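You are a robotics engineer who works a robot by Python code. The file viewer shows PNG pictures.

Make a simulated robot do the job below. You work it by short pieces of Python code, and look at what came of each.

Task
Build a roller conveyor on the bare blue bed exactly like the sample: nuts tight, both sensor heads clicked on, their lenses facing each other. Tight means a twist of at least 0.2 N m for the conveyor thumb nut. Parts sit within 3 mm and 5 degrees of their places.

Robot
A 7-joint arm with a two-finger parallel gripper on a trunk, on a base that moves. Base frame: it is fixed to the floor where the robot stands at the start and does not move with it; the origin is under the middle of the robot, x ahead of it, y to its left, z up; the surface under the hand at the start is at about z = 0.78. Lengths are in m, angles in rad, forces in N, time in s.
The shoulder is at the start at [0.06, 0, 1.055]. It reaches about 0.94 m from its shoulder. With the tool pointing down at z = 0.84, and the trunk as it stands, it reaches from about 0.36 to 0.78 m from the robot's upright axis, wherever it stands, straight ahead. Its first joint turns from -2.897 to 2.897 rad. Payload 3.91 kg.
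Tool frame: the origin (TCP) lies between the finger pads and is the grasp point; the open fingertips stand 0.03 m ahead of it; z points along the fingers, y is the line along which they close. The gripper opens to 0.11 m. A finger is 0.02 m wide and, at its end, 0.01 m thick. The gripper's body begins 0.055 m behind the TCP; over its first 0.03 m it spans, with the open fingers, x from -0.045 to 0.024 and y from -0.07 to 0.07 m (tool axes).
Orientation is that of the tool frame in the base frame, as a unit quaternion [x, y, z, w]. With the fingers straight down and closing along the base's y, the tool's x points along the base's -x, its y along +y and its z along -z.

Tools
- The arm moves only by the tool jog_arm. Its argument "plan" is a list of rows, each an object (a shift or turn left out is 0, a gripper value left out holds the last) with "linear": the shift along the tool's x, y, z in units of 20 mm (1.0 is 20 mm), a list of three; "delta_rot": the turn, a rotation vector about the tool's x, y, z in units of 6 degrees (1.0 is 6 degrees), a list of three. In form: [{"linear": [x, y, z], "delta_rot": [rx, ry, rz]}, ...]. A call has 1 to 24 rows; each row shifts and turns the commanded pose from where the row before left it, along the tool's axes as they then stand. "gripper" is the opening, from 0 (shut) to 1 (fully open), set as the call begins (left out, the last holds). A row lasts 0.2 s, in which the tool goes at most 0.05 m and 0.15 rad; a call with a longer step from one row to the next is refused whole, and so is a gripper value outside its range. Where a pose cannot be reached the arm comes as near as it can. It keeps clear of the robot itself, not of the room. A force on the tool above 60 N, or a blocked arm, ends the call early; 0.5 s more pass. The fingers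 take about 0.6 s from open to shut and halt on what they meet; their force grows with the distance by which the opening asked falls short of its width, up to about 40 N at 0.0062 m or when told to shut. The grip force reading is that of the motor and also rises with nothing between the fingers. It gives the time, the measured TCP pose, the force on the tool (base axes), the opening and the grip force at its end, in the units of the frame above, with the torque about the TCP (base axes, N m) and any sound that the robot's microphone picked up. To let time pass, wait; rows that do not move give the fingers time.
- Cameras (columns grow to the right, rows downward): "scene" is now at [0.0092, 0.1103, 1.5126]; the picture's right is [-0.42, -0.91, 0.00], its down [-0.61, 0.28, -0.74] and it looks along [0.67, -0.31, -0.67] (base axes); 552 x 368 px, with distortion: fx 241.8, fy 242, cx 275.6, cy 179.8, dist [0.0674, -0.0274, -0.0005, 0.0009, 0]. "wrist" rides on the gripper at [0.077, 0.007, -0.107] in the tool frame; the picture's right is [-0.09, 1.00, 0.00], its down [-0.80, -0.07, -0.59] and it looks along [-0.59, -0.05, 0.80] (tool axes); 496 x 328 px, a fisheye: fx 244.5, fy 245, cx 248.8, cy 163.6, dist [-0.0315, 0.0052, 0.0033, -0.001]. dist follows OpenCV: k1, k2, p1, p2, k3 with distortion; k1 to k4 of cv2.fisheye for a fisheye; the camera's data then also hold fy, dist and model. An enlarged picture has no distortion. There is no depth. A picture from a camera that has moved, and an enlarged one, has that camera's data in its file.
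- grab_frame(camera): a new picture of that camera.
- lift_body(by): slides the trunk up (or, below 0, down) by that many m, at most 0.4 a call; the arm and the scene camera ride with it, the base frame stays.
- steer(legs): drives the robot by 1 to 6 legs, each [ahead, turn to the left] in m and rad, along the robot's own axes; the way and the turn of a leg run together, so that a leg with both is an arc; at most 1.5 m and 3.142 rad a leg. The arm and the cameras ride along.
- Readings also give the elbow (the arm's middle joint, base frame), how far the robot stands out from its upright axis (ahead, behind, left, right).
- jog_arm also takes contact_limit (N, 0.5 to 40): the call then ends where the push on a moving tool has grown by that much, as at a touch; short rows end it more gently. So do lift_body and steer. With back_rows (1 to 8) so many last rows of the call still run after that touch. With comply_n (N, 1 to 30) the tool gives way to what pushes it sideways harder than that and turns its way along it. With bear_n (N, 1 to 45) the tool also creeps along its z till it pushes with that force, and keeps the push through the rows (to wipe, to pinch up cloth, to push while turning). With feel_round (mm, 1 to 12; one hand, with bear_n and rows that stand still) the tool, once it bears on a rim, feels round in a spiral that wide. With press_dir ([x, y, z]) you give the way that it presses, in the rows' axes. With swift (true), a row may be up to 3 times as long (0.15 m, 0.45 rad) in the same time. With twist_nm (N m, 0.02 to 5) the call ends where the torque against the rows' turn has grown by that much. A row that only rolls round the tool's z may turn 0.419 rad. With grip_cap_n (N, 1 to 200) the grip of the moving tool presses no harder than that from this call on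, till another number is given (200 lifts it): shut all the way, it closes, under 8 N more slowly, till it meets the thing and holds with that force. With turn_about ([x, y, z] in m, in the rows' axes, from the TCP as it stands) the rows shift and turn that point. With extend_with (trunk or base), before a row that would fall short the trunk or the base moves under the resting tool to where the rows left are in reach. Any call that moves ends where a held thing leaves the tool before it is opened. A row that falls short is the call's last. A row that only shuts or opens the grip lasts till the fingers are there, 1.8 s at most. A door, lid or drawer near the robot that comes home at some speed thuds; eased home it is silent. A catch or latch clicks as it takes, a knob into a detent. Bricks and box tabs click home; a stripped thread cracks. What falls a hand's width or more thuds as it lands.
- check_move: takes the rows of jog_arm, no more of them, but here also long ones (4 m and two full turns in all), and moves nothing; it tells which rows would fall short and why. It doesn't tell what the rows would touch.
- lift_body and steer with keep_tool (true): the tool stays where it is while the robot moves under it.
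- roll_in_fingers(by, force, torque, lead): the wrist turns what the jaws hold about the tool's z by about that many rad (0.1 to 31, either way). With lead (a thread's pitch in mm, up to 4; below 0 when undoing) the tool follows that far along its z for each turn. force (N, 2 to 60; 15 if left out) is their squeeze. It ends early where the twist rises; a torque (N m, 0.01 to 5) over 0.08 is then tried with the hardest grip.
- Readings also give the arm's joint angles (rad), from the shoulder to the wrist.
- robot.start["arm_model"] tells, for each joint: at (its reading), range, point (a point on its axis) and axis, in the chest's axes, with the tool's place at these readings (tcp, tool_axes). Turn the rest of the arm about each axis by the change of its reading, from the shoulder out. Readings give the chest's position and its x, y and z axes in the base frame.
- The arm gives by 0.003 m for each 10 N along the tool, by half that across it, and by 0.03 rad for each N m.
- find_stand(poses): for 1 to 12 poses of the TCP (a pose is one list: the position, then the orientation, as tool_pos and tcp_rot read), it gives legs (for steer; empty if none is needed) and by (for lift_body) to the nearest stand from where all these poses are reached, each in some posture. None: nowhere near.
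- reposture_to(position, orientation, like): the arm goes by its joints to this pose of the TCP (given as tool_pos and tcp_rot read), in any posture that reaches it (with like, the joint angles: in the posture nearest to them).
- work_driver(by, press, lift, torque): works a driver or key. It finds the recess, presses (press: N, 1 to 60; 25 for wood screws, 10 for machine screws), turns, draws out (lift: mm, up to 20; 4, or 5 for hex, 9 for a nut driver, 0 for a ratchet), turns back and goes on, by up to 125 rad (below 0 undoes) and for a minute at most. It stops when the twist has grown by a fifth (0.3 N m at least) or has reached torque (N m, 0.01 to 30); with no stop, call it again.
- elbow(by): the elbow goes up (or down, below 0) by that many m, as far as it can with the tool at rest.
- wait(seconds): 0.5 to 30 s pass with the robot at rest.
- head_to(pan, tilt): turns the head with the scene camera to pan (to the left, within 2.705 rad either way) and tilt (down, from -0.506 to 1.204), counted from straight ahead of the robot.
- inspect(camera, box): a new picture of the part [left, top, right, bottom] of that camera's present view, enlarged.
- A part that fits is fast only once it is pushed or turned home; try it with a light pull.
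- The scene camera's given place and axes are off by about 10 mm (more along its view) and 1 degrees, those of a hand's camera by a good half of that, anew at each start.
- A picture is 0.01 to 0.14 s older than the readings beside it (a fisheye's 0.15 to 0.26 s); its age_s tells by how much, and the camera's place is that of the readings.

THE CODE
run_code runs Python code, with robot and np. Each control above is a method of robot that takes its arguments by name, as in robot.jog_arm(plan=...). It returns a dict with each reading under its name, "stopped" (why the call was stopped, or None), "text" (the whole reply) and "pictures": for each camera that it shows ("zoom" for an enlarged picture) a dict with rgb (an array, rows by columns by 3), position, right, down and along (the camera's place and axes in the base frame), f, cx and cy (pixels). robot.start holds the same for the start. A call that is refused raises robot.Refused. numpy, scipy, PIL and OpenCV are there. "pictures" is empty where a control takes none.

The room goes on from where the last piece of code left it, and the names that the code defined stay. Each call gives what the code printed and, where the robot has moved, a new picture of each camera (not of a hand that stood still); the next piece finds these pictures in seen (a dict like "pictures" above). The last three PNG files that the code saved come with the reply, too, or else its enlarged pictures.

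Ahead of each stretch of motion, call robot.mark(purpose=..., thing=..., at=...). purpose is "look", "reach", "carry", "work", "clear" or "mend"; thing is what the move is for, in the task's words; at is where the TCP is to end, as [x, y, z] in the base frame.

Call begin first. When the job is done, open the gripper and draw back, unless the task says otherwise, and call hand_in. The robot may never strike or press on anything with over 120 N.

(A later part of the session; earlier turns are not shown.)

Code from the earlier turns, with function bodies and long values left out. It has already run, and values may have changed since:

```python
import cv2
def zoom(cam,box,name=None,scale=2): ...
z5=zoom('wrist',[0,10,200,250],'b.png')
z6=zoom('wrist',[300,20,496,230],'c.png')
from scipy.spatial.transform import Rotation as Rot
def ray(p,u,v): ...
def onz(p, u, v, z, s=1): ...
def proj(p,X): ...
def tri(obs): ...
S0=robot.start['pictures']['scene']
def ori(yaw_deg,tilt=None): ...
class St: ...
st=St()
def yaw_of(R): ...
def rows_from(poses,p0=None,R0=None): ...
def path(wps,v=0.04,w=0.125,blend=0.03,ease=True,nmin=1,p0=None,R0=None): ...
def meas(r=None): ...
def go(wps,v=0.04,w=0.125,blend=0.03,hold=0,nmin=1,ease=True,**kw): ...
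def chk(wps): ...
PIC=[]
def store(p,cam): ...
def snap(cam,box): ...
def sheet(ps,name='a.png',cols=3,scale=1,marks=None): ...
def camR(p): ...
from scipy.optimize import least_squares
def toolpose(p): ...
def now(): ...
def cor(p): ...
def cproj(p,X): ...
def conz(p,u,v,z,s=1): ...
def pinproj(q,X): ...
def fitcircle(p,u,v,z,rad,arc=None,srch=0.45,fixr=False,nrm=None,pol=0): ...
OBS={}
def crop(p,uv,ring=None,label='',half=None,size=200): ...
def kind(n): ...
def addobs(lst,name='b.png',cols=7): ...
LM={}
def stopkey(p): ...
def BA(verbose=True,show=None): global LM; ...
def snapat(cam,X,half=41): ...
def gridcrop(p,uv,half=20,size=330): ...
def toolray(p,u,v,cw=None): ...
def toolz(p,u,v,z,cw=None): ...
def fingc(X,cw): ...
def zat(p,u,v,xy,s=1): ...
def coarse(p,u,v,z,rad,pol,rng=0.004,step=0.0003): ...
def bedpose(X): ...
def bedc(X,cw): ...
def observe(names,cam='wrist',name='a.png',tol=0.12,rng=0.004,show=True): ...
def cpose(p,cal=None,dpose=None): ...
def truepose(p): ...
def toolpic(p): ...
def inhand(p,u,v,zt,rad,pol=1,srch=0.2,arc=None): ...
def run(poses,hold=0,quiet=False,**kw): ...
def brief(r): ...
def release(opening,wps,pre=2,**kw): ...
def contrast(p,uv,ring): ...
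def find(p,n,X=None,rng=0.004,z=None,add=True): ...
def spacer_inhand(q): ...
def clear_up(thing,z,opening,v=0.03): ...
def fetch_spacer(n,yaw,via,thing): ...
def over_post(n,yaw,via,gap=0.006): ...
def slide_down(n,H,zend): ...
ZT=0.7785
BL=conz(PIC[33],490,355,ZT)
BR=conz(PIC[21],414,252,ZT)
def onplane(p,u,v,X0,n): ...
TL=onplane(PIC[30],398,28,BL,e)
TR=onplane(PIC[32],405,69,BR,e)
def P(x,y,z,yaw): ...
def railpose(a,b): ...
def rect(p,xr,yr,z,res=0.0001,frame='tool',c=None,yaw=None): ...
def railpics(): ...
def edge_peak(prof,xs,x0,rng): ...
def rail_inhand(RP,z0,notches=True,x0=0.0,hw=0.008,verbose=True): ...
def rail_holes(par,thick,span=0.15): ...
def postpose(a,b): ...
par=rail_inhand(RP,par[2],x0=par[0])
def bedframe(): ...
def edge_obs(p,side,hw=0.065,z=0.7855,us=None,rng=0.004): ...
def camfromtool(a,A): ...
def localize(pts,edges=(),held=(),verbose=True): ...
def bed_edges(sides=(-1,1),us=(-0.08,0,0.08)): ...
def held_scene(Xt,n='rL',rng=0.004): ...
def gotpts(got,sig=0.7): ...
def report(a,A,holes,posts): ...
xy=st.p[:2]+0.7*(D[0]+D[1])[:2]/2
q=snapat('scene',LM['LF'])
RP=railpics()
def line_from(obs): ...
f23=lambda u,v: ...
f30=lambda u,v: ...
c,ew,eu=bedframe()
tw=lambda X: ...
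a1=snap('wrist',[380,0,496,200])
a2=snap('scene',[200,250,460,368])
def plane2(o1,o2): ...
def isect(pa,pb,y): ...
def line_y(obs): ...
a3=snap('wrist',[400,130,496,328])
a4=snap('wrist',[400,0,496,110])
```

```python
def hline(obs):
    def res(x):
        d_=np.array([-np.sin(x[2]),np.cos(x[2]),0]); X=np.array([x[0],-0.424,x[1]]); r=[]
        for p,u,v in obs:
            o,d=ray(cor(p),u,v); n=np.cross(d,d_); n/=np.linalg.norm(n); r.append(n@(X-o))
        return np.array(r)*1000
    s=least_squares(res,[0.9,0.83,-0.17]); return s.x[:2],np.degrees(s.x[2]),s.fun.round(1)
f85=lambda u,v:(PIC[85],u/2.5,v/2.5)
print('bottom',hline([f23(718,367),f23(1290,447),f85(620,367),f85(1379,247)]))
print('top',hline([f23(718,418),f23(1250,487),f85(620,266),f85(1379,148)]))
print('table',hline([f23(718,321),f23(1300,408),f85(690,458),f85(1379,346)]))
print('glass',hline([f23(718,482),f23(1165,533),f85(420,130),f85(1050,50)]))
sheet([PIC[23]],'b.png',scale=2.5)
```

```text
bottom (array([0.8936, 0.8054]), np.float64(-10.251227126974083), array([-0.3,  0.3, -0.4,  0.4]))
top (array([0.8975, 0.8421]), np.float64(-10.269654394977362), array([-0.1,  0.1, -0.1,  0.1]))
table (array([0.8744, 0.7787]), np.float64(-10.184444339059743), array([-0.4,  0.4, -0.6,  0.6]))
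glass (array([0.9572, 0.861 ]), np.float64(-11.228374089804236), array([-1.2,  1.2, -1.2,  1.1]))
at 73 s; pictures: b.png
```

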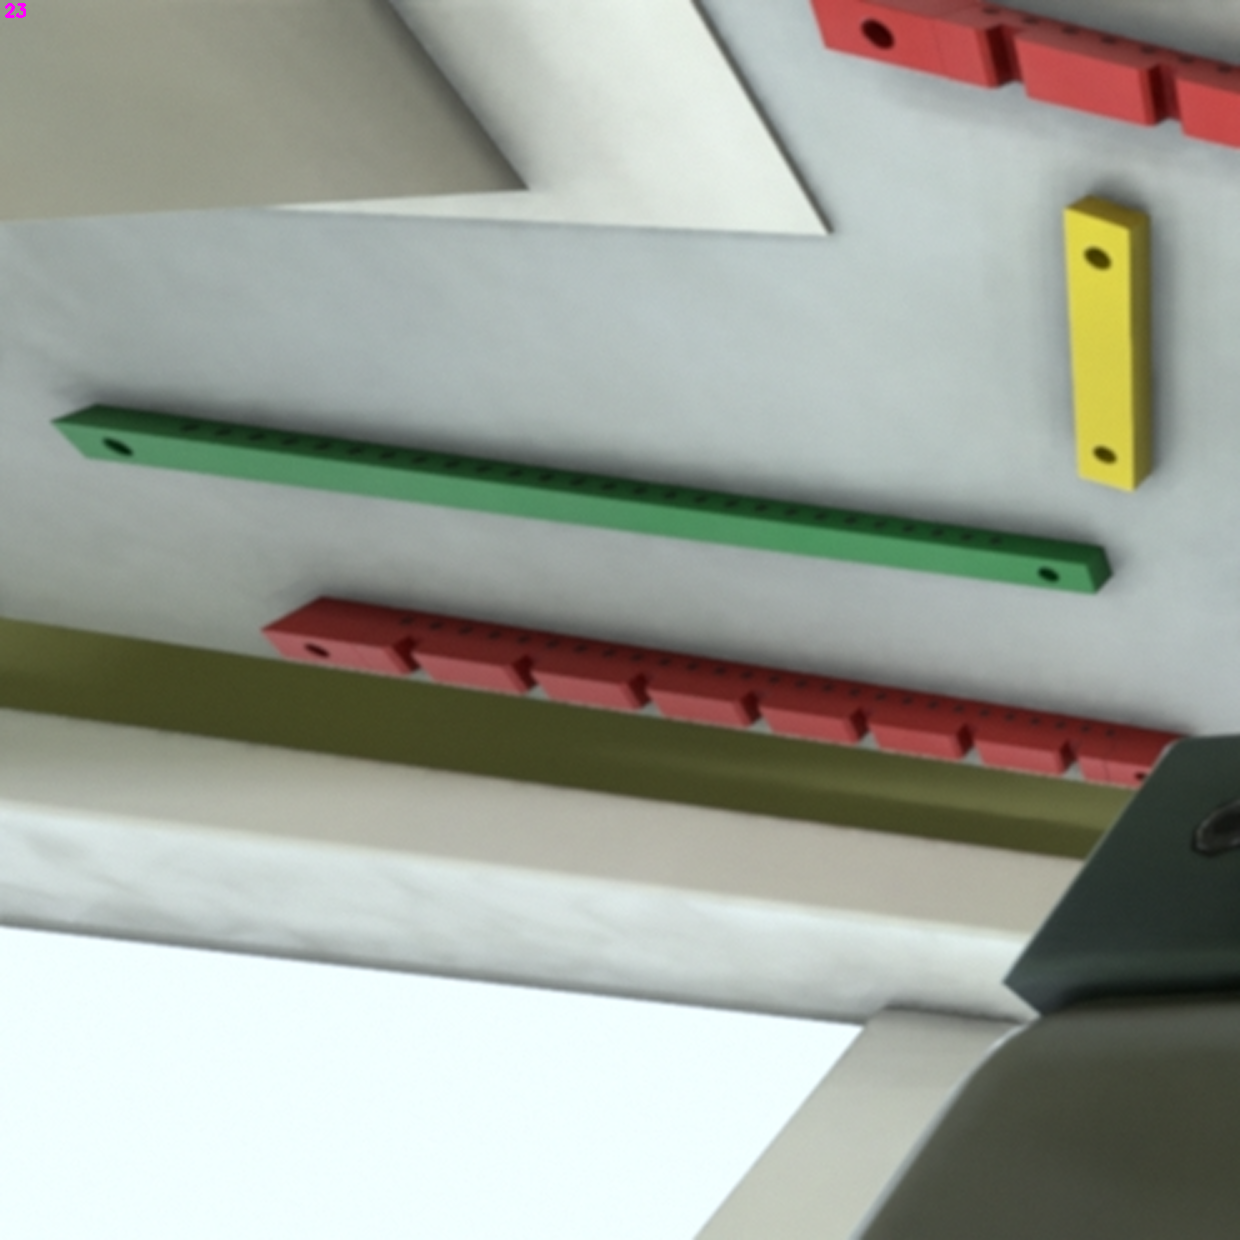

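```python
print('column foot',[conz(z5,u/2,v/2,0.27) for u,v in ((703,97),(833,78),(700,62))])
AM=robot.start['arm_model']; Q0=np.array(AM['at']); PT=np.array(AM['point']); AX=np.array(AM['axis']); RNG=np.array(AM['range'])
def fk(q):
    R=np.eye(3); t=np.zeros(3); pts=[]
    for i in range(7):
        pts.append(R@PT[i]+t); Ri=Rot.from_rotvec(AX[i]/np.linalg.norm(AX[i])*(q[i]-Q0[i])).as_matrix()
        t=t+R@(PT[i]-Ri@PT[i]); R=R@Ri
    return np.array(pts),R@np.array(AM['tcp'])+t,R@np.array(AM['tool_axes']).T
def ik(p,Rt,base,zc,q0=None):
    B=Rot.from_euler('z',base[2]); o=np.array([base[0],base[1],zc]); pl=B.inv().apply(np.array(p)-o); Rl=(B.inv()*Rt)
    q0=np.array(st.last['joint angles']) if q0 is None else q0
    def res(q):
        _,t,R=fk(q); return np.r_[(t-pl)*100,(Rot.from_matrix(R)*Rl.inv()).as_rotvec()*20,q[2]*0.05]
    s=least_squares(res,np.clip(q0,RNG[:,0]+1e-3,RNG[:,1]-1e-3),bounds=(RNG[:,0],RNG[:,1])); pts,t,R=fk(s.x)
    return s.x,B.apply(pts)+o,np.linalg.norm(t-pl)
gg=np.linspace(0,1,22); CARD=np.array([(BL*(1-a)+BR*a)*(1-b)+(TL*(1-a)+TR*a)*b for a in gg for b in gg])
def segd(A,B,P):
    d=B-A; t=np.clip((P-A)@d/(d@d),0,1); return np.linalg.norm(P-(A+t[:,None]*d),axis=1).min()
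def clearance(p,Rt,base,zc,rail=False):
    q,J,e=ik(p,Rt,base,zc); p=np.array(p,float)
    out=dict(e=e,q4=q[3],upper=segd(J[1],J[3],CARD)-0.07,fore=segd(J[3],J[5],CARD)-0.06,wrist=segd(J[5],p+Rt.apply([0,0,-0.06]),CARD)-0.065,cam=np.linalg.norm(CARD-(p+Rt.apply([0.085,0.007,-0.115])),axis=1).min()-0.035,body=segd(p+Rt.apply([0,-0.06,-0.08]),p+Rt.apply([0,0.06,-0.08]),CARD)-0.05)
    if rail: out['rail']=segd(p+Rt.apply([-0.165,0,0.025]),p+Rt.apply([0.165,0,0.025]),CARD)-0.012
    return {k:round(float(v),3) for k,v in out.items()}
def arc(b,d,t):
    ch=d if abs(t)<1e-6 else 2*d/t*np.sin(t/2); return np.array([b[0]+ch*np.cos(b[2]+t/2),b[1]+ch*np.sin(b[2]+t/2),b[2]+t])
def ride(p,yaw,b0,b1):
    l=Rot.from_euler('z',b0[2]).inv().apply(np.array(p)-[b0[0],b0[1],0]); return Rot.from_euler('z',b1[2]).apply(l)+[b1[0],b1[1],0],yaw+np.degrees(b1[2]-b0[2])
b0=np.array([0.0007,-0.0002,0]); bB=arc(b0,0.2,-0.36); print(bB)
for f in (0,0.5,1):
    b=arc(b0,0.2*f,-0.36*f); p,y=ride([0.53,0.12,1.01],100,b0,b); print(p,y,clearance(p,ori(y),b,1.164))
for p in ([0.80,-0.25,1.0],[0.835,-0.424,0.95],[0.835,-0.424,0.813],[0.835,-0.424,0.99],[0.79,-0.25,0.99],[0.74,-0.11,0.99]): print(p,clearance(p,ori(79.7),bB,1.164,True))
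```

```text
column foot [array([-0.0772, -0.0856,  0.27  ]), array([-0.0753,  0.0877,  0.27  ]), array([-0.101 , -0.0851,  0.27  ])]
[ 0.1964 -0.0358 -0.36  ]
[0.53 0.12 1.01] 100.0 {'e': 0.0, 'q4': 1.898, 'upper': 0.523, 'fore': 0.402, 'wrist': 0.363, 'cam': 0.317, 'body': 0.38}
[0.6424 0.0143 1.01  ] 89.68675968764518 {'e': 0.0, 'q4': 1.898, 'upper': 0.432, 'fore': 0.308, 'wrist': 0.26, 'cam': 0.219, 'body': 0.273}
[ 0.7341 -0.1098  1.01  ] 79.37351937529036 {'e': 0.0, 'q4': 1.898, 'upper': 0.343, 'fore': 0.242, 'wrist': 0.183, 'cam': 0.156, 'body': 0.181}
[0.8, -0.25, 1.0] {'e': 0.0, 'q4': 1.518, 'upper': 0.298, 'fore': 0.212, 'wrist': 0.16, 'cam': 0.174, 'body': 0.126, 'rail': 0.186}
[0.835, -0.424, 0.95] {'e': 0.0, 'q4': 0.913, 'upper': 0.18, 'fore': 0.151, 'wrist': 0.185, 'cam': 0.193, 'body': 0.142, 'rail': 0.236}
[0.835, -0.424, 0.813] {'e': 0.0, 'q4': 0.781, 'upper': 0.085, 'fore': 0.06, 'wrist': 0.187, 'cam': 0.219, 'body': 0.19, 'rail': 0.303}
[0.835, -0.424, 0.99] {'e': 0.0, 'q4': 0.908, 'upper': 0.199, 'fore': 0.176, 'wrist': 0.186, 'cam': 0.201, 'body': 0.144, 'rail': 0.219}
[0.79, -0.25, 0.99] {'e': 0.0, 'q4': 1.562, 'upper': 0.298, 'fore': 0.2, 'wrist': 0.15, 'cam': 0.161, 'body': 0.115, 'rail': 0.18}
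[0.74, -0.11, 0.99] {'e': 0.0, 'q4': 1.883, 'upper': 0.337, 'fore': 0.234, 'wrist': 0.185, 'cam': 0.152, 'body': 0.179, 'rail': 0.14}
at 73 s; pictures: none, as the robot has not moved
```

```python
robot.mark(purpose='clear',thing='first red rail',at=[0.53,0.11,0.905])
release(0.28,[(np.r_[st.p[:2],0.90],None),([0.53,0.11,0.905],ori(100))],v=0.035)
def moved(r):
    st.last=r; st.log.append({k:v for k,v in r.items() if k!='pictures'}); p,R=meas(r); b,B=now(); st.p=(p+b)/2; st.R=B; brief(r); print(r['robot x, y, heading'],r['chest position'],r['trunk travel left (down, up)'])
robot.mark(purpose='reach',thing='second red rail',at=[0.835,-0.424,0.813])
moved(robot.lift_body(by=0.11))
moved(robot.steer(legs=[[0.2,-0.36]]))
```

```text
t 75.5 p [0.5282 0.1108 0.9055] yaw 99.98 err [-1.8  0.8  0.5] erot [-1.3 -1.5 -0.4] F [-0.1, 0.0, -0.6] T [-0.01, 0.0, 0.0] w 0.0307 gf 0.1 []
t 77.4 p [0.5273 0.1096 1.0151] yaw 99.98 err [-0.7 -0.9  0.5] erot [-0.6  3.4  1.3] F [0.6, 0.1, -0.4] T [-0.02, 0.03, 0.02] w 0.0307 gf 0.1 []
[0.0027, -0.001, 0.001] [0.0012, -0.0003, 1.1642] [-0.61, 0.0]
t 79.3 p [ 0.7292 -0.1223  1.0166] yaw 79.13 err [ 0.6 -0.4  0.7] erot [4.2 1.1 1.9] F [0.2, -0.2, -0.5] T [0.01, -0.01, -0.01] w 0.0307 gf 0.1 []
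[0.197, -0.0347, -0.368] [0.1963, -0.0362, 1.1646] [-0.609, 0.001]
at 79 s; pictures: scene, wrist
```

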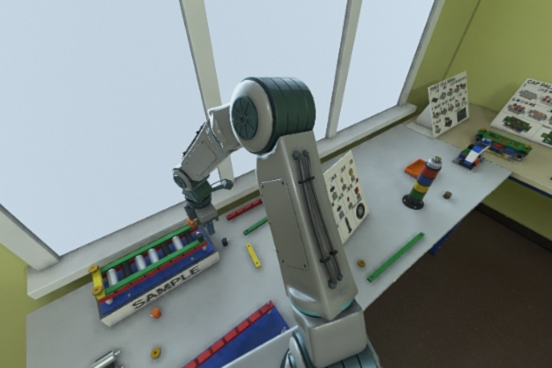

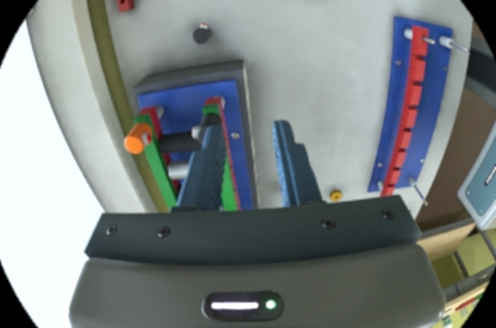

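```python
def register(names,cam='scene',apply=False,rng=0.008,name='b.png'):
    A=[];B=[];ims=[]
    for n in names:
        p=snapat(cam,LM[n])
        if p is None: continue
        try: uv,r_,C,im=find(p,n,add=False,rng=rng)
        except Exception: continue
        ok=abs(r_/kind(n)[1]-1)<0.12
        if ok: A.append(LM[n][:2]);B.append(C[:2]); print(n,((C-LM[n])*1000).round(1))
        else: cv2.line(im,(0,199),(199,160),(255,0,0),3)
        ims.append(im)
    sheet(ims,name,cols=7)
    A=np.array(A);B=np.array(B);a=A-A.mean(0);b=B-B.mean(0); th=np.arctan2((a[:,0]*b[:,1]-a[:,1]*b[:,0]).sum(),(a*b).sum()); M=np.array([[np.cos(th),-np.sin(th)],[np.sin(th),np.cos(th)]]); t=B.mean(0)-M@A.mean(0)
    print('turn mrad',th*1000,'shift',(B.mean(0)-A.mean(0))*1000,'res',np.abs(B-A@M.T-t).max()*1000)
    if apply:
        for n in LM: LM[n][:2]=M@LM[n][:2]+t
    return M,t
import copy
LM0=copy.deepcopy(LM); OBS0=dict(OBS)
register(['y1','y2','g2L','r2L','nutL','nutR','g1L','g1R'])
register(['scrRF','scrRN','scrLF','scrLN','nutL','r2L'],cam='wrist',name='c.png')
bs1=snapat('wrist',np.array([0.765,-0.18,0.80])); bs2=snapat('scene',np.array([0.765,-0.18,0.80])); sm=snap('wrist',[110,85,240,215]); sheet([bs1,bs2,sm])
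```

```text
y1 [-0.3  0.4  0. ]
y2 [-0.3  0.5  0. ]
g2L [-0.2  0.4  0. ]
r2L [-0.5  0.6 -0. ]
nutL [-0.4  0.1  0. ]
nutR [-0.2  0.2  0. ]
g1L [-0.1  0.1  0. ]
g1R [0.1 0.  0. ]
turn mrad 0.7001291458783603 shift [-0.231   0.2962] res 0.23276441531150383
scrRF [ 0.4 -0.3  0. ]
scrLF [ 0.5 -0.4  0. ]
scrLN [ 0.7 -0.4  0. ]
nutL [ 0.3 -0.5  0. ]
r2L [ 0.4 -0.2  0. ]
turn mrad 0.00501358531987975 shift [ 0.4359 -0.3446] res 0.21477304448264123
at 79 s; pictures: b.png, c.png, a.png
```

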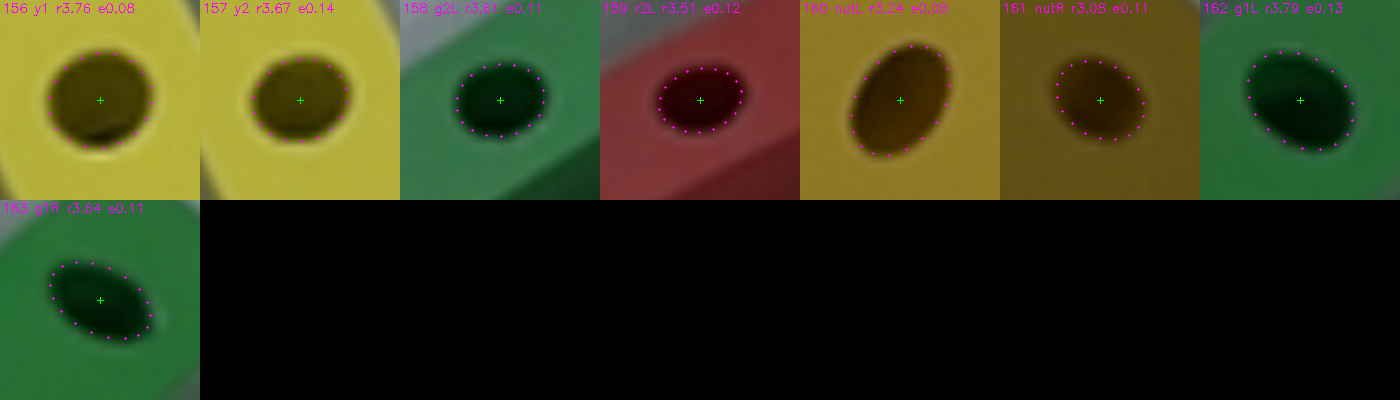

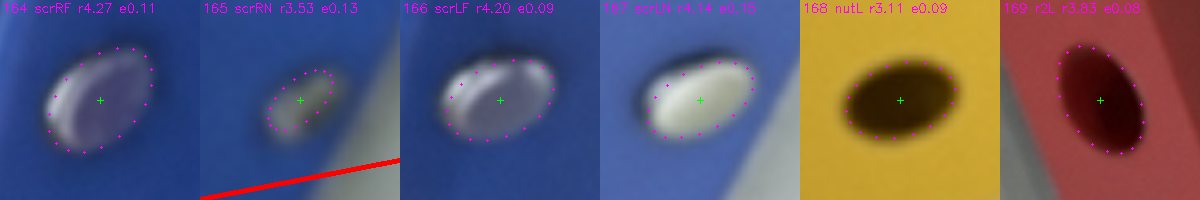

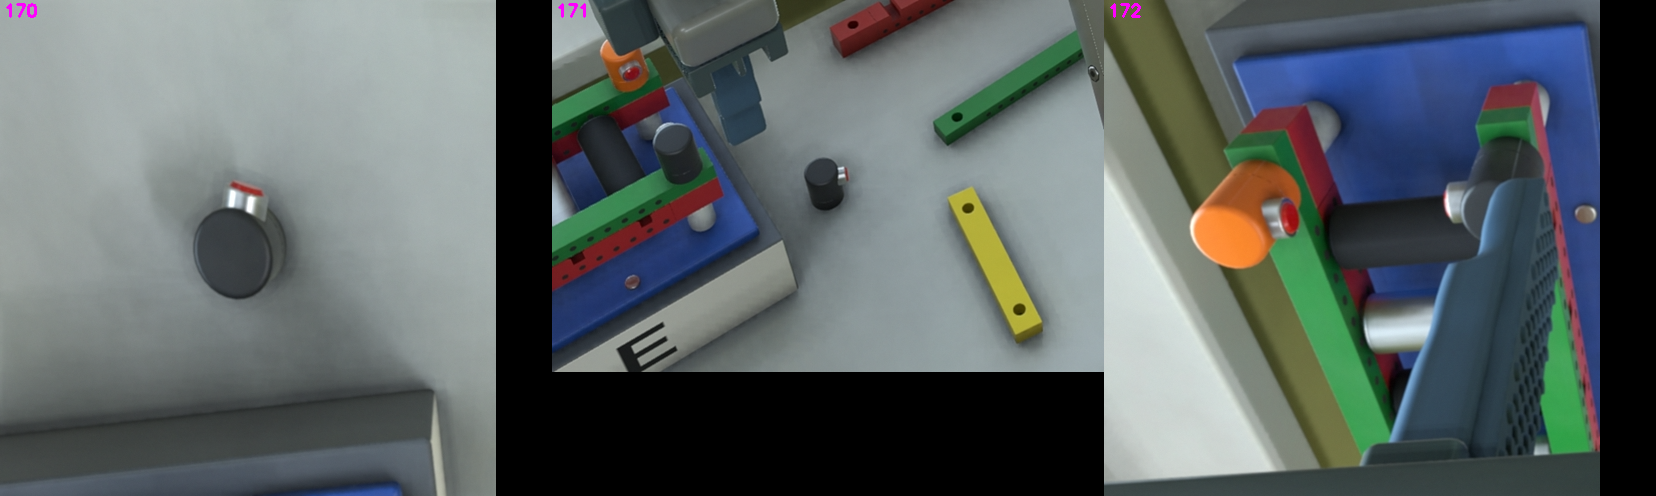

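```python
def basepose(r=None):
    r=r or st.last; ax=np.array(r['chest axes']); c=r['chest position']; return np.array([c[0],c[1],np.arctan2(ax[0][1],ax[0][0])])
print(st.last['chest axes'],basepose(),ride([0.53,0.11,1.015],100,b0,basepose()),st.p,yaw_of(st.R),(st.R*ori(yaw_of(st.R)).inv()).as_rotvec())
pp,yy=ride([0.53,0.11,1.015],100,b0,basepose()); st.p=(st.p+pp)/2; st.R=ori((yy+yaw_of(st.R))/2)
rc,ry=railpose('r2L','r2R'); print(rc,ry)
ps=path([([0.80,-0.27,1.0],ori(ry)),([rc[0],rc[1],0.93],None),([rc[0],rc[1],0.865],None)],v=0.035,blend=0.05)
print(robot.check_move(plan=rows_from(ps))['text'])
run(ps,hold=2); print(st.last['joint angles'],st.last['elbow'])
RP=railpics(); b,B=now(); par=rail_inhand(RP,b[2]-0.798,x0=0.0)
sheet([rect(p,(-0.06,0.08),(-0.014,0.014),b[2]-0.798)[0] for p in RP],'a.png',cols=1)
```

```text
[[0.9341, -0.357, -0.0004], [0.357, 0.9341, 0.0], [0.0004, -0.0002, 1.0]] [ 0.1963 -0.0362 -0.3651] (array([ 0.7301, -0.1222,  1.015 ]), np.float64(79.08384068069157)) [ 0.7286 -0.1219  1.0159] 79.0165456238564 [-0.0014 -0.0014  0.    ]
[ 0.8347 -0.4245  0.7981] 79.60769200781512
every row is in reach
t 82.5 p [ 0.8335 -0.4226  0.8652] yaw 79.54 err [-1.2  1.9  0.2] erot [ 1.3 -1.5 -1.2] F [-0.5, -0.8, -0.3] T [0.0, 0.01, -0.01] w 0.0307 gf 0.1 ['mean force: [-0.05, -0.4, -0.08]']
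[0.354, 1.318, 0.393, 0.878, -0.45, 1.014, -1.754] [0.5436, -0.2937, 1.2278]
rail x0,y0,z0,pitch,yaw (mm,mrad) [   1.89 -569.66   63.62  -30.61    0.  ] n 0 7 res 2.2
at 83 s; pictures: scene, wrist, a.png
```

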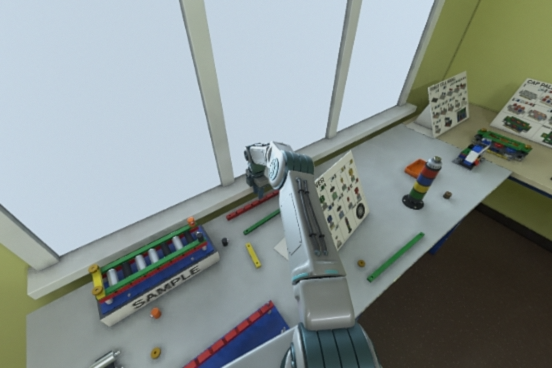

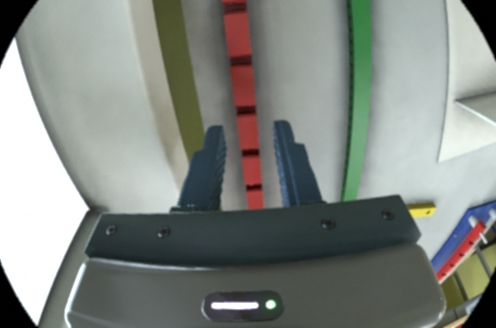

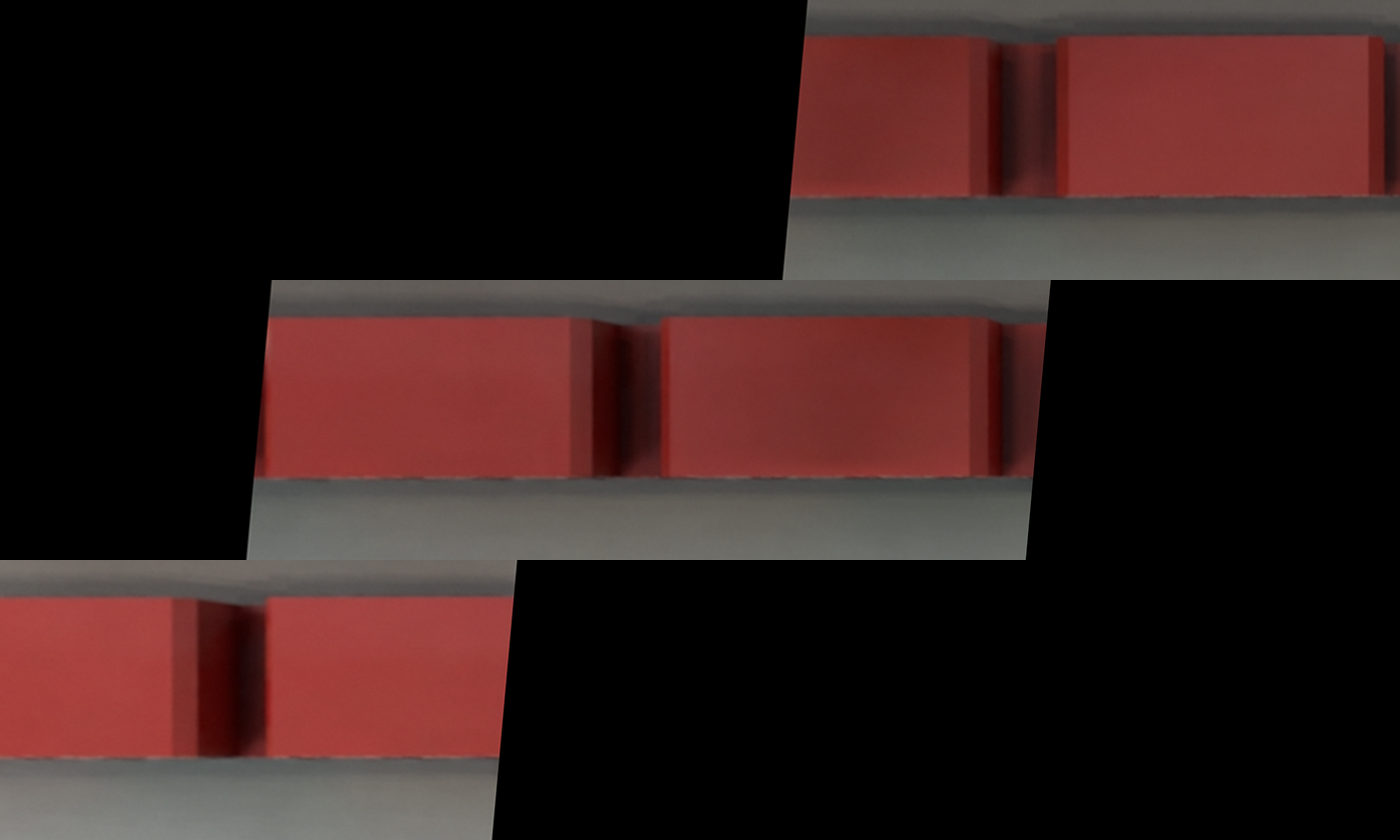

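```python
d=0.8*st.R.apply([0.002,-0.0023,0]); xy=st.p[:2]+d[:2]
ps=path([(np.r_[xy,0.84],None)],v=0.02,ease=False)
ps+=path([(np.r_[xy,0.8135],None)],v=0.008,ease=False,p0=ps[-1][0],R0=ps[-1][1])
r=run(ps); assert not r['stopped'] and abs(np.array(r['ft_force'])).max()<3
r=go([(st.p,None)],hold=3,gripper=0.0)
print(st.last['elbow'])
RP=railpics(); par=rail_inhand(RP,0.014,x0=0.0)
assert 0.014<r['gripper_width']<0.017
robot.mark(purpose='carry',thing='second red rail onto the near posts',at=[0.4207,0.0338,0.842])
ps=path([(np.r_[xy,0.99],None),([0.80,-0.25,1.0],None),([0.70,-0.06,1.0],ori(72))],v=0.035,blend=0.05)
for p_,R_ in ps[::3]: print(p_,clearance(p_,R_,basepose(),1.164,True))
```

```text
t 84.1 p [ 0.8371 -0.4248  0.8158] yaw 79.61 err [0.8 1.6 2.3] erot [ 1.3 -1.5  0.1] F [-0.1, 0.5, -0.5] T [0.03, 0.03, 0.0] w 0.0307 gf 0.0 []
t 85.3 p [ 0.8371 -0.4251  0.816 ] yaw 79.61 err [0.8 1.3 2.5] erot [ 1.  -4.4  0.1] F [1.0, -1.0, 1.3] T [-0.01, 0.02, -0.02] w 0.0159 gf 39.8 ['mean force: [0.06, -0.25, 0.23]']
[0.5539, -0.2922, 1.1778]
rail x0,y0,z0,pitch,yaw (mm,mrad) [-0.85  0.   15.27 -5.   -1.11] n 29 9 res 0.41
[ 0.8363 -0.4264  0.8325] {'e': 0.0, 'q4': 0.794, 'upper': 0.097, 'fore': 0.072, 'wrist': 0.187, 'cam': 0.212, 'body': 0.181, 'rail': 0.295}
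[ 0.8363 -0.4264  0.9363] {'e': 0.0, 'q4': 0.891, 'upper': 0.169, 'fore': 0.141, 'wrist': 0.187, 'cam': 0.193, 'body': 0.144, 'rail': 0.243}
[ 0.8227 -0.3604  0.9937] {'e': 0.0, 'q4': 1.19, 'upper': 0.247, 'fore': 0.195, 'wrist': 0.174, 'cam': 0.191, 'body': 0.133, 'rail': 0.207}
[ 0.7996 -0.2594  0.9991] {'e': 0.0, 'q4': 1.504, 'upper': 0.295, 'fore': 0.208, 'wrist': 0.157, 'cam': 0.172, 'body': 0.122, 'rail': 0.185}
[ 0.7556 -0.1656  1.    ] {'e': 0.0, 'q4': 1.787, 'upper': 0.329, 'fore': 0.216, 'wrist': 0.158, 'cam': 0.139, 'body': 0.145, 'rail': 0.137}
[ 0.7073 -0.0738  1.    ] {'e': 0.0, 'q4': 2.004, 'upper': 0.348, 'fore': 0.249, 'wrist': 0.198, 'cam': 0.157, 'body': 0.21, 'rail': 0.111}
at 85 s; pictures: scene, wrist, 387_zoom.png, 388_zoom.png, 389_zoom.png
```

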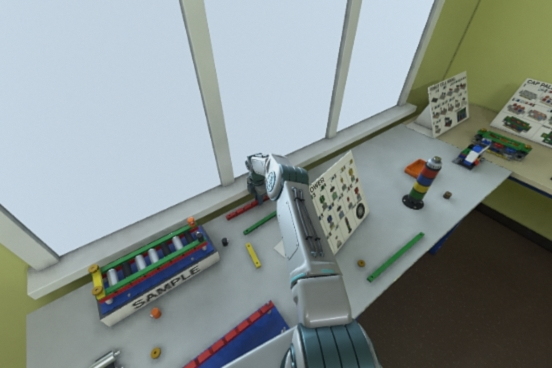

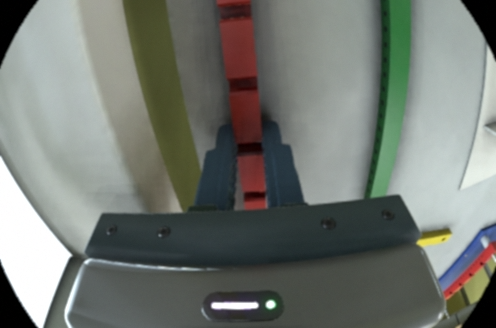

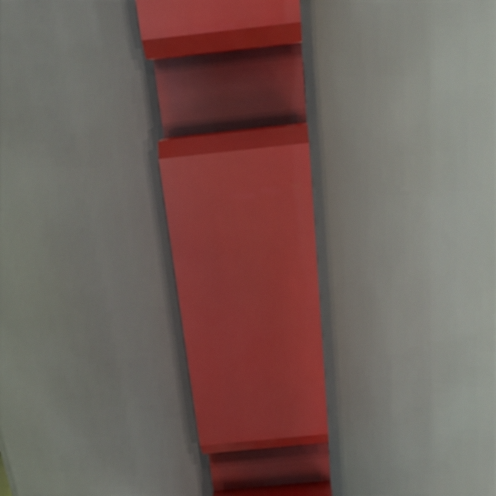

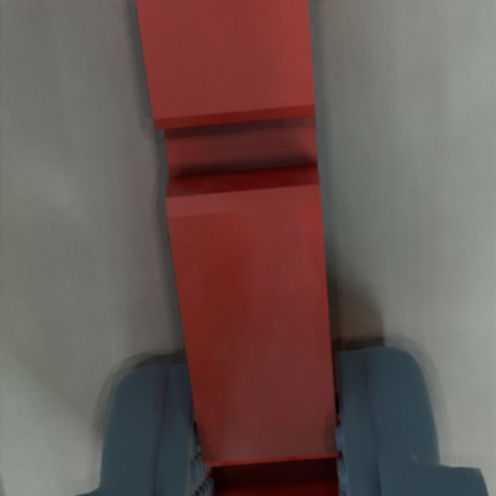

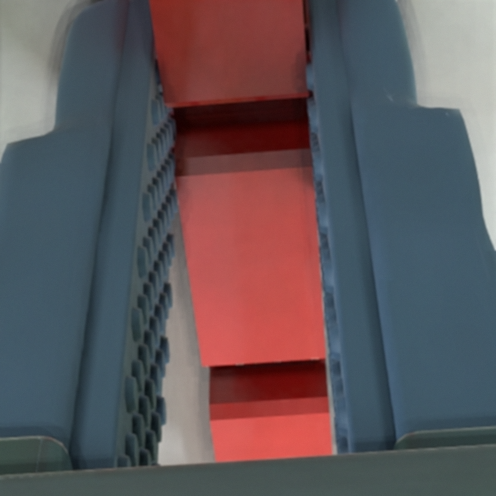

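```python
ps=path([(np.r_[xy,0.99],None),([0.80,-0.25,1.0],None),([0.68,-0.06,1.0],ori(70))],v=0.035,blend=0.05)
r=run(ps); assert not r['stopped']
def drive(legs):
    bb=basepose(); p_,y_=st.p.copy(),yaw_of(st.R); moved(robot.steer(legs=legs)); pp,yy=ride(p_,y_,bb,basepose())
    print('ridden',pp,yy,'read',st.p,yaw_of(st.R)); st.p=(st.p+pp)/2; st.R=ori((yy+yaw_of(st.R))/2)
drive([[-0.16,0.29]])
pc,py=postpose('LN','RN'); print(pc,py,basepose())
tgt=pc-ori(py).apply([par[0],0,0])
ps=path([([tgt[0],tgt[1],0.935],ori(py))],v=0.03)
ps+=path([([tgt[0],tgt[1],0.909],None)],v=0.007,ease=False,p0=ps[-1][0],R0=ps[-1][1])
print(robot.check_move(plan=rows_from(ps))['text'])
run(ps,hold=2); print(st.last['joint angles'],st.last['elbow'])
RP=railpics(); par=rail_inhand(RP,par[2],x0=par[0])
got=observe(['scrRF','scrLF','scrRN','scrLN'],name='b.png',rng=0.005); print(got)
```

```text
t 89.3 p [ 0.6791 -0.058   1.    ] yaw 69.96 err [-0.9  2.   0. ] erot [ 0.   0.  -0.8] F [0.4, 0.6, -1.4] T [0.02, 0.0, -0.01] w 0.0159 gf 39.5 []
t 91.0 p [0.5135 0.1135 1.0002] yaw 86.44 err [-0.8  0.4  0.4] erot [ 0.2 -1.7  0.1] F [0.8, 0.9, -2.7] T [-0.02, -0.01, 0.01] w 0.0159 gf 40.1 []
[0.0465, -0.0031, -0.082] [0.0456, -0.0007, 1.1644] [-0.61, 0.0]
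ridden [0.5165 0.1132 1.    ] 86.44846476249168 read [0.5143 0.1131 0.9998] 86.428897253503
[0.4209 0.0337 0.8577] 79.68531964614898 [ 0.0456 -0.0007 -0.078 ]
every row is in reach
t 93.5 p [0.4206 0.0315 0.9104] yaw 79.70 err [-0.1 -1.4  1.4] erot [ 1.3 -1.5  0.2] F [0.3, -0.5, -2.6] T [0.02, -0.04, -0.01] w 0.0159 gf 39.7 ['mean force: [-0.02, -0.24, -2.71]']
[-0.089, 0.592, 0.113, 2.445, -0.529, 0.124, -0.759] [0.35, 0.0029, 1.4602]
rail x0,y0,z0,pitch,yaw (mm,mrad) [-0.96 -0.02 15.6  -2.35 -0.88] n 29 9 res 0.33
[(183, 'scrLF'), (185, 'scrLN')]
at 94 s; pictures: scene, wrist, b.png
```

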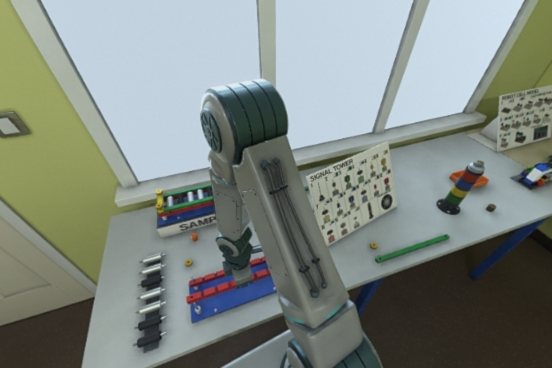

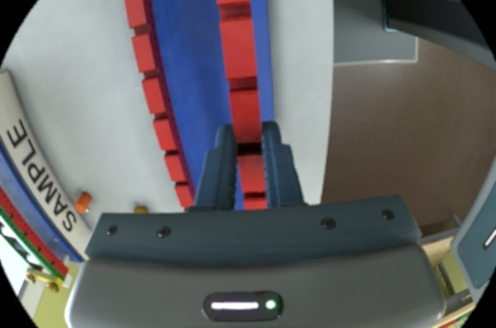

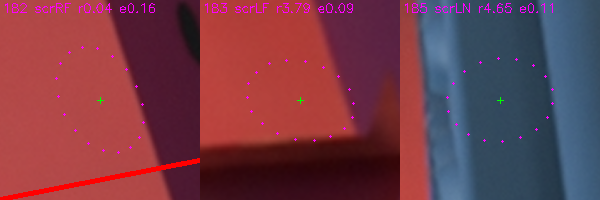

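```python
for k in got: del OBS[k]
register(['nutL','LF','nutR','g1L','g1R'],name='b.png')
E=bed_edges(sides=(-1,))
top=rail_holes(par,0); hs,r_,im=held_scene(top[0]); print(r_)
a,A=localize([],E,[hs]); D=report(a,A,rail_holes(par,0.02),['LN','RN'])
sheet([hs[0],im],'c.png',scale=1.5)
```

```text
nutL [-0.3  0.1  0. ]
nutR [-0.1 -0.3  0. ]
g1L [-0.   0.1  0. ]
g1R [0.  0.2 0. ]
turn mrad 0.31966619625218673 shift [-0.093   0.0385] res 0.352608596343007
0.0037108341187365203
true-read [-1.2  0.  -0.7 -0.5  0.   1.5] sd [0.24 0.26 0.63 1.96 1.9  0.92] cost 2.2 n 0 25 1 true-cmd [-1.4 -1.8  1.3] [0.7 0.4 0.9]
LN post-hole: across 1.34 along 1.90 dz -9.9
RN post-hole: across 0.81 along 1.87 dz -24.2
at 94 s; pictures: b.png, c.png
```

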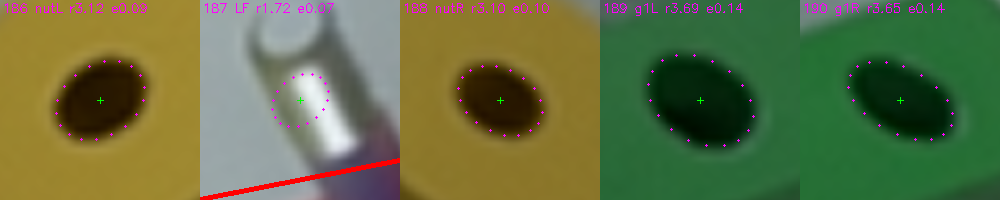

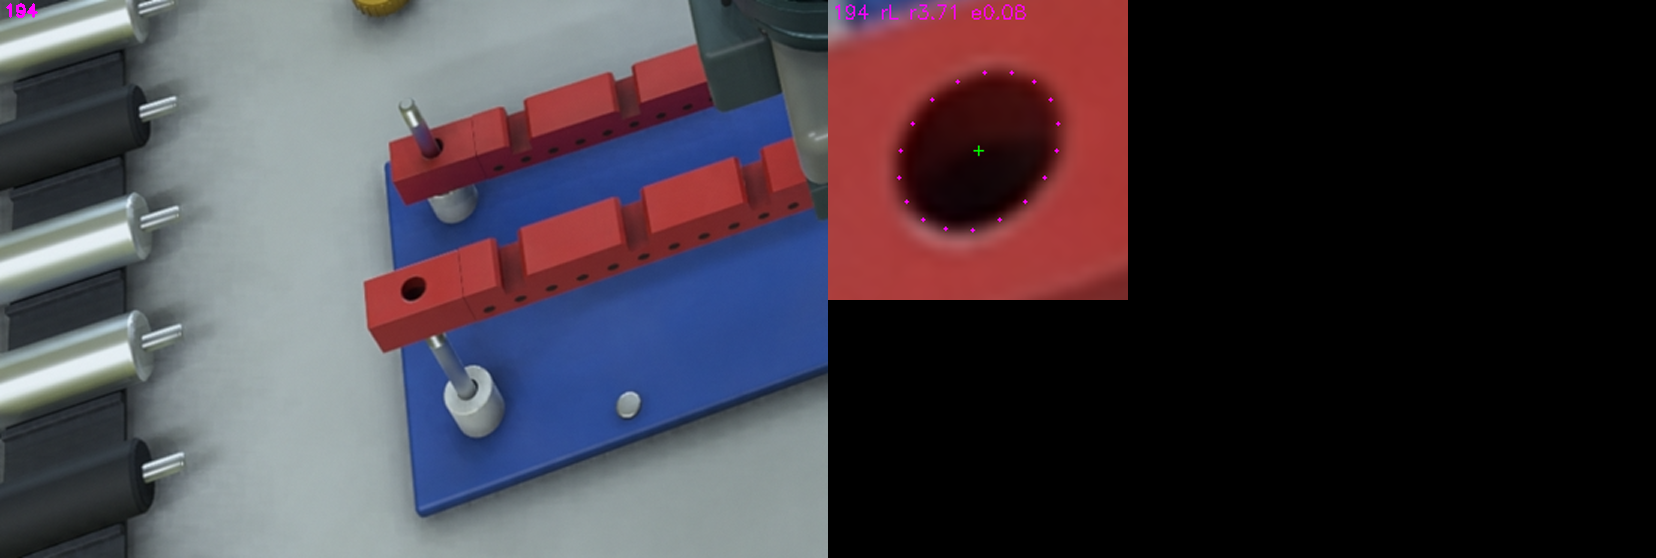

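```python
xy=st.p[:2]+0.8*(D[0]+D[1])[:2]/2
r=go([(np.r_[xy,0.904],ori(yaw_of(st.R)-0.05))],v=0.003,ease=False,hold=2)
def rail_check(posts,thick,sides,n='rL',pts=()):
    E=bed_edges(sides=sides); top=rail_holes(par,0); hs,r_,im=held_scene(top[0],n); print('hole r',r_)
    a,A=localize(list(pts),E,[hs]); sheet([hs[0],im],'c.png'); return report(a,A,rail_holes(par,thick),posts)
D=rail_check(['LN','RN'],0.02,(-1,))
```

```text
t 94.4 p [0.4231 0.0336 0.9048] yaw 79.70 err [ 1.3 -0.6  0.8] erot [ 1.3 -1.5  1.1] F [0.4, -0.4, -1.6] T [-0.01, 0.03, 0.0] w 0.0159 gf 40.0 ['mean force: [0.36, -0.11, -1.76]']
hole r 0.003725821647624907
true-read [-1.1 -0.2 -0.5 -0.4  0.2  0.3] sd [0.23 0.26 0.58 1.93 1.9  0.88] cost 1.4 n 0 24 1 true-cmd [-0.7 -1.1  0.5] [-0.8  1.2  2.2]
LN post-hole: across 0.04 along -0.35 dz -3.8
RN post-hole: across -0.64 along -0.38 dz -18.6
at 94 s; pictures: scene, wrist, c.png
```

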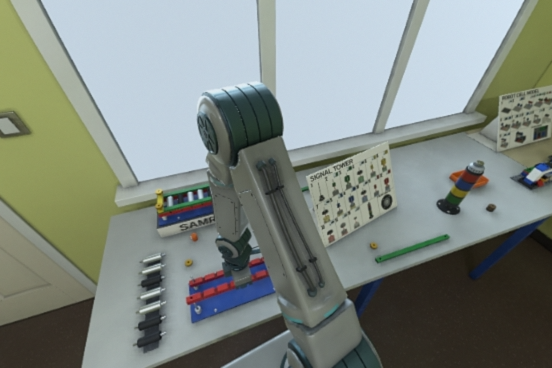

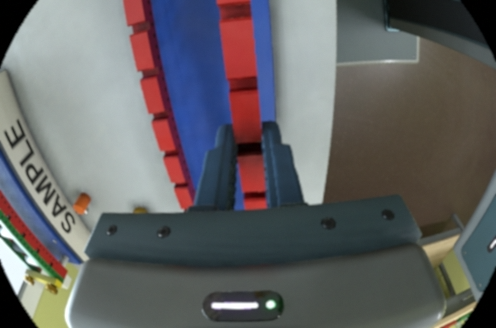

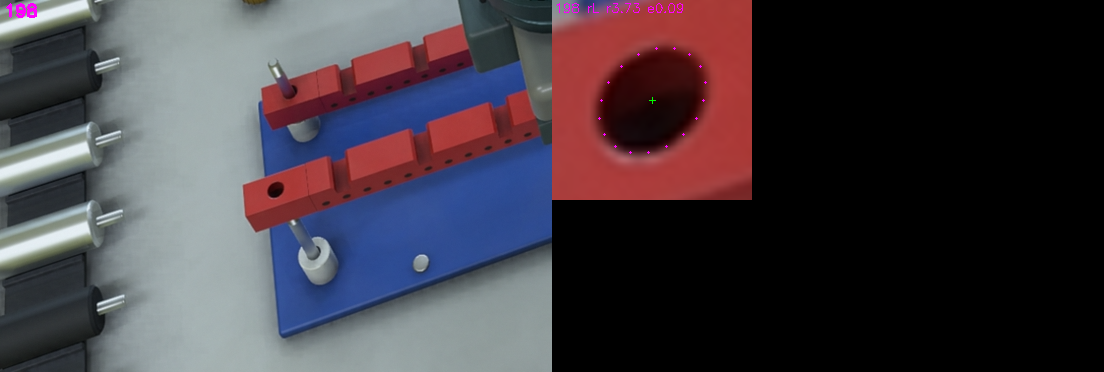

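```python
def trunk(by,**kw):
    z0=st.last['chest position'][2]; p_,R_=st.p.copy(),st.R; r=robot.lift_body(by=by,**kw); st.last=r
    st.log.append({k:v for k,v in r.items() if k!='pictures'}); st.p=p_+[0,0,r['chest position'][2]-z0]; st.R=R_; brief(r); print(r['chest position'],now()[0]); return r
r=trunk(-0.063,contact_limit=4)
q=snapat('scene',LM['LN']); RP=railpics(); par2=rail_inhand(RP,par[2],x0=par[0]); sheet([q],'c.png',scale=1.5)
```

```text
t 98.7 p [0.4223 0.0338 0.846 ] yaw 79.70 err [ 0.5 -0.4  1.8] erot [ 1.3 -1.5  1.1] F [-0.7, -0.1, -2.5] T [0.03, 0.02, -0.09] w 0.0159 gf 39.8 ['stopped: the force on the tool changed by as much as was asked; the commanded pose is now the measured one']
[0.0461, -0.0004, 1.1046] [0.4222 0.0329 0.8446]
rail x0,y0,z0,pitch,yaw (mm,mrad) [-0.85 -0.03 15.31 -5.96  0.65] n 29 9 res 0.29
at 99 s; pictures: scene, wrist, c.png
```

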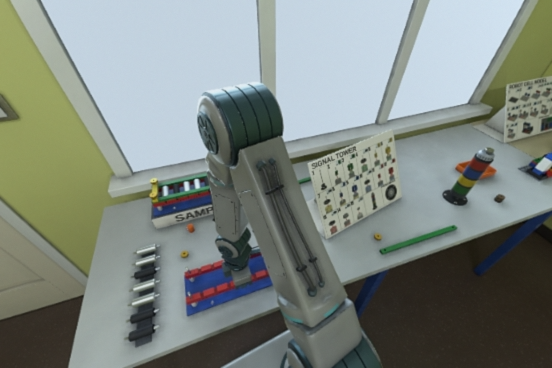

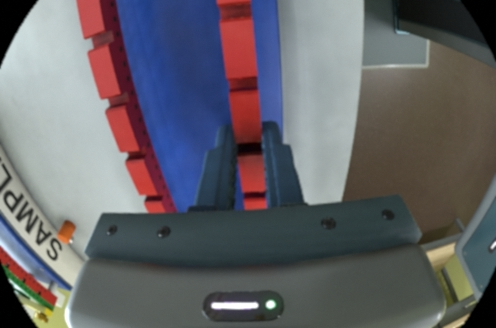

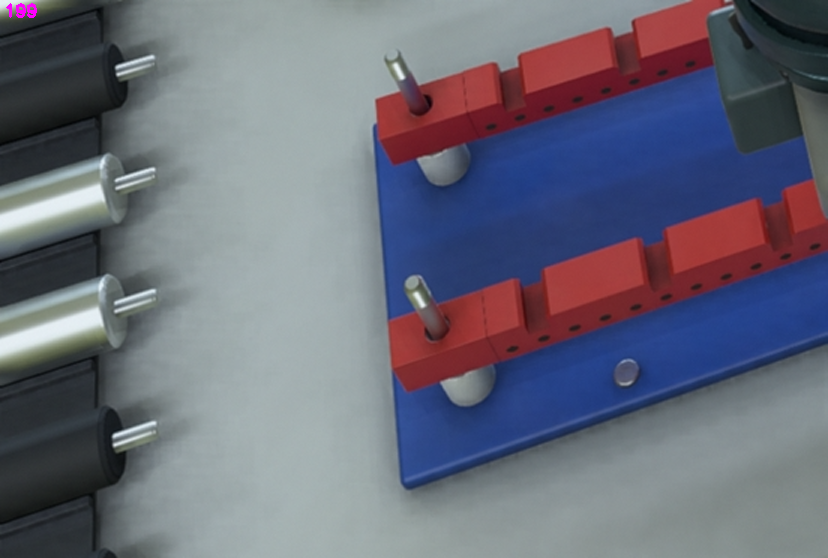

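```python
def resync():
    p,R=meas(); b,B=now(); st.p=(p+b)/2; st.R=B*Rot.from_rotvec((B.inv()*R).as_rotvec()*0.5)
resync(); print(st.p,yaw_of(st.R))
c,ew,eu=bedframe(); YB=np.degrees(np.arctan2(ew[1],ew[0])); print(YB)
TR_=[snapat('scene',np.array(x),half=45) for x in ([0.455,0.31,0.79],[0.565,0.295,0.79],[0.675,0.275,0.79])]
ims=[]
for p in TR_:
    im,xs,ys=rect(p,(0.34,0.68),(0.325,0.455),0.793,res=0.00025,frame='world',c=np.zeros(3),yaw=YB); im=im.copy()
    for x in np.arange(0.34,0.68,0.02): cv2.putText(im,'%d'%round(x*1000),(int((x-0.34)/0.00025)+2,12),0,0.4,(255,0,255),1); cv2.line(im,(int((x-0.34)/0.00025),0),(int((x-0.34)/0.00025),20),(255,0,255),1)
    ims.append(im)
sheet(ims,'a.png',cols=1)
```

```text
[0.4222 0.0333 0.8453] 79.64047257642285
-10.295966729070619
at 99 s; pictures: a.png
```

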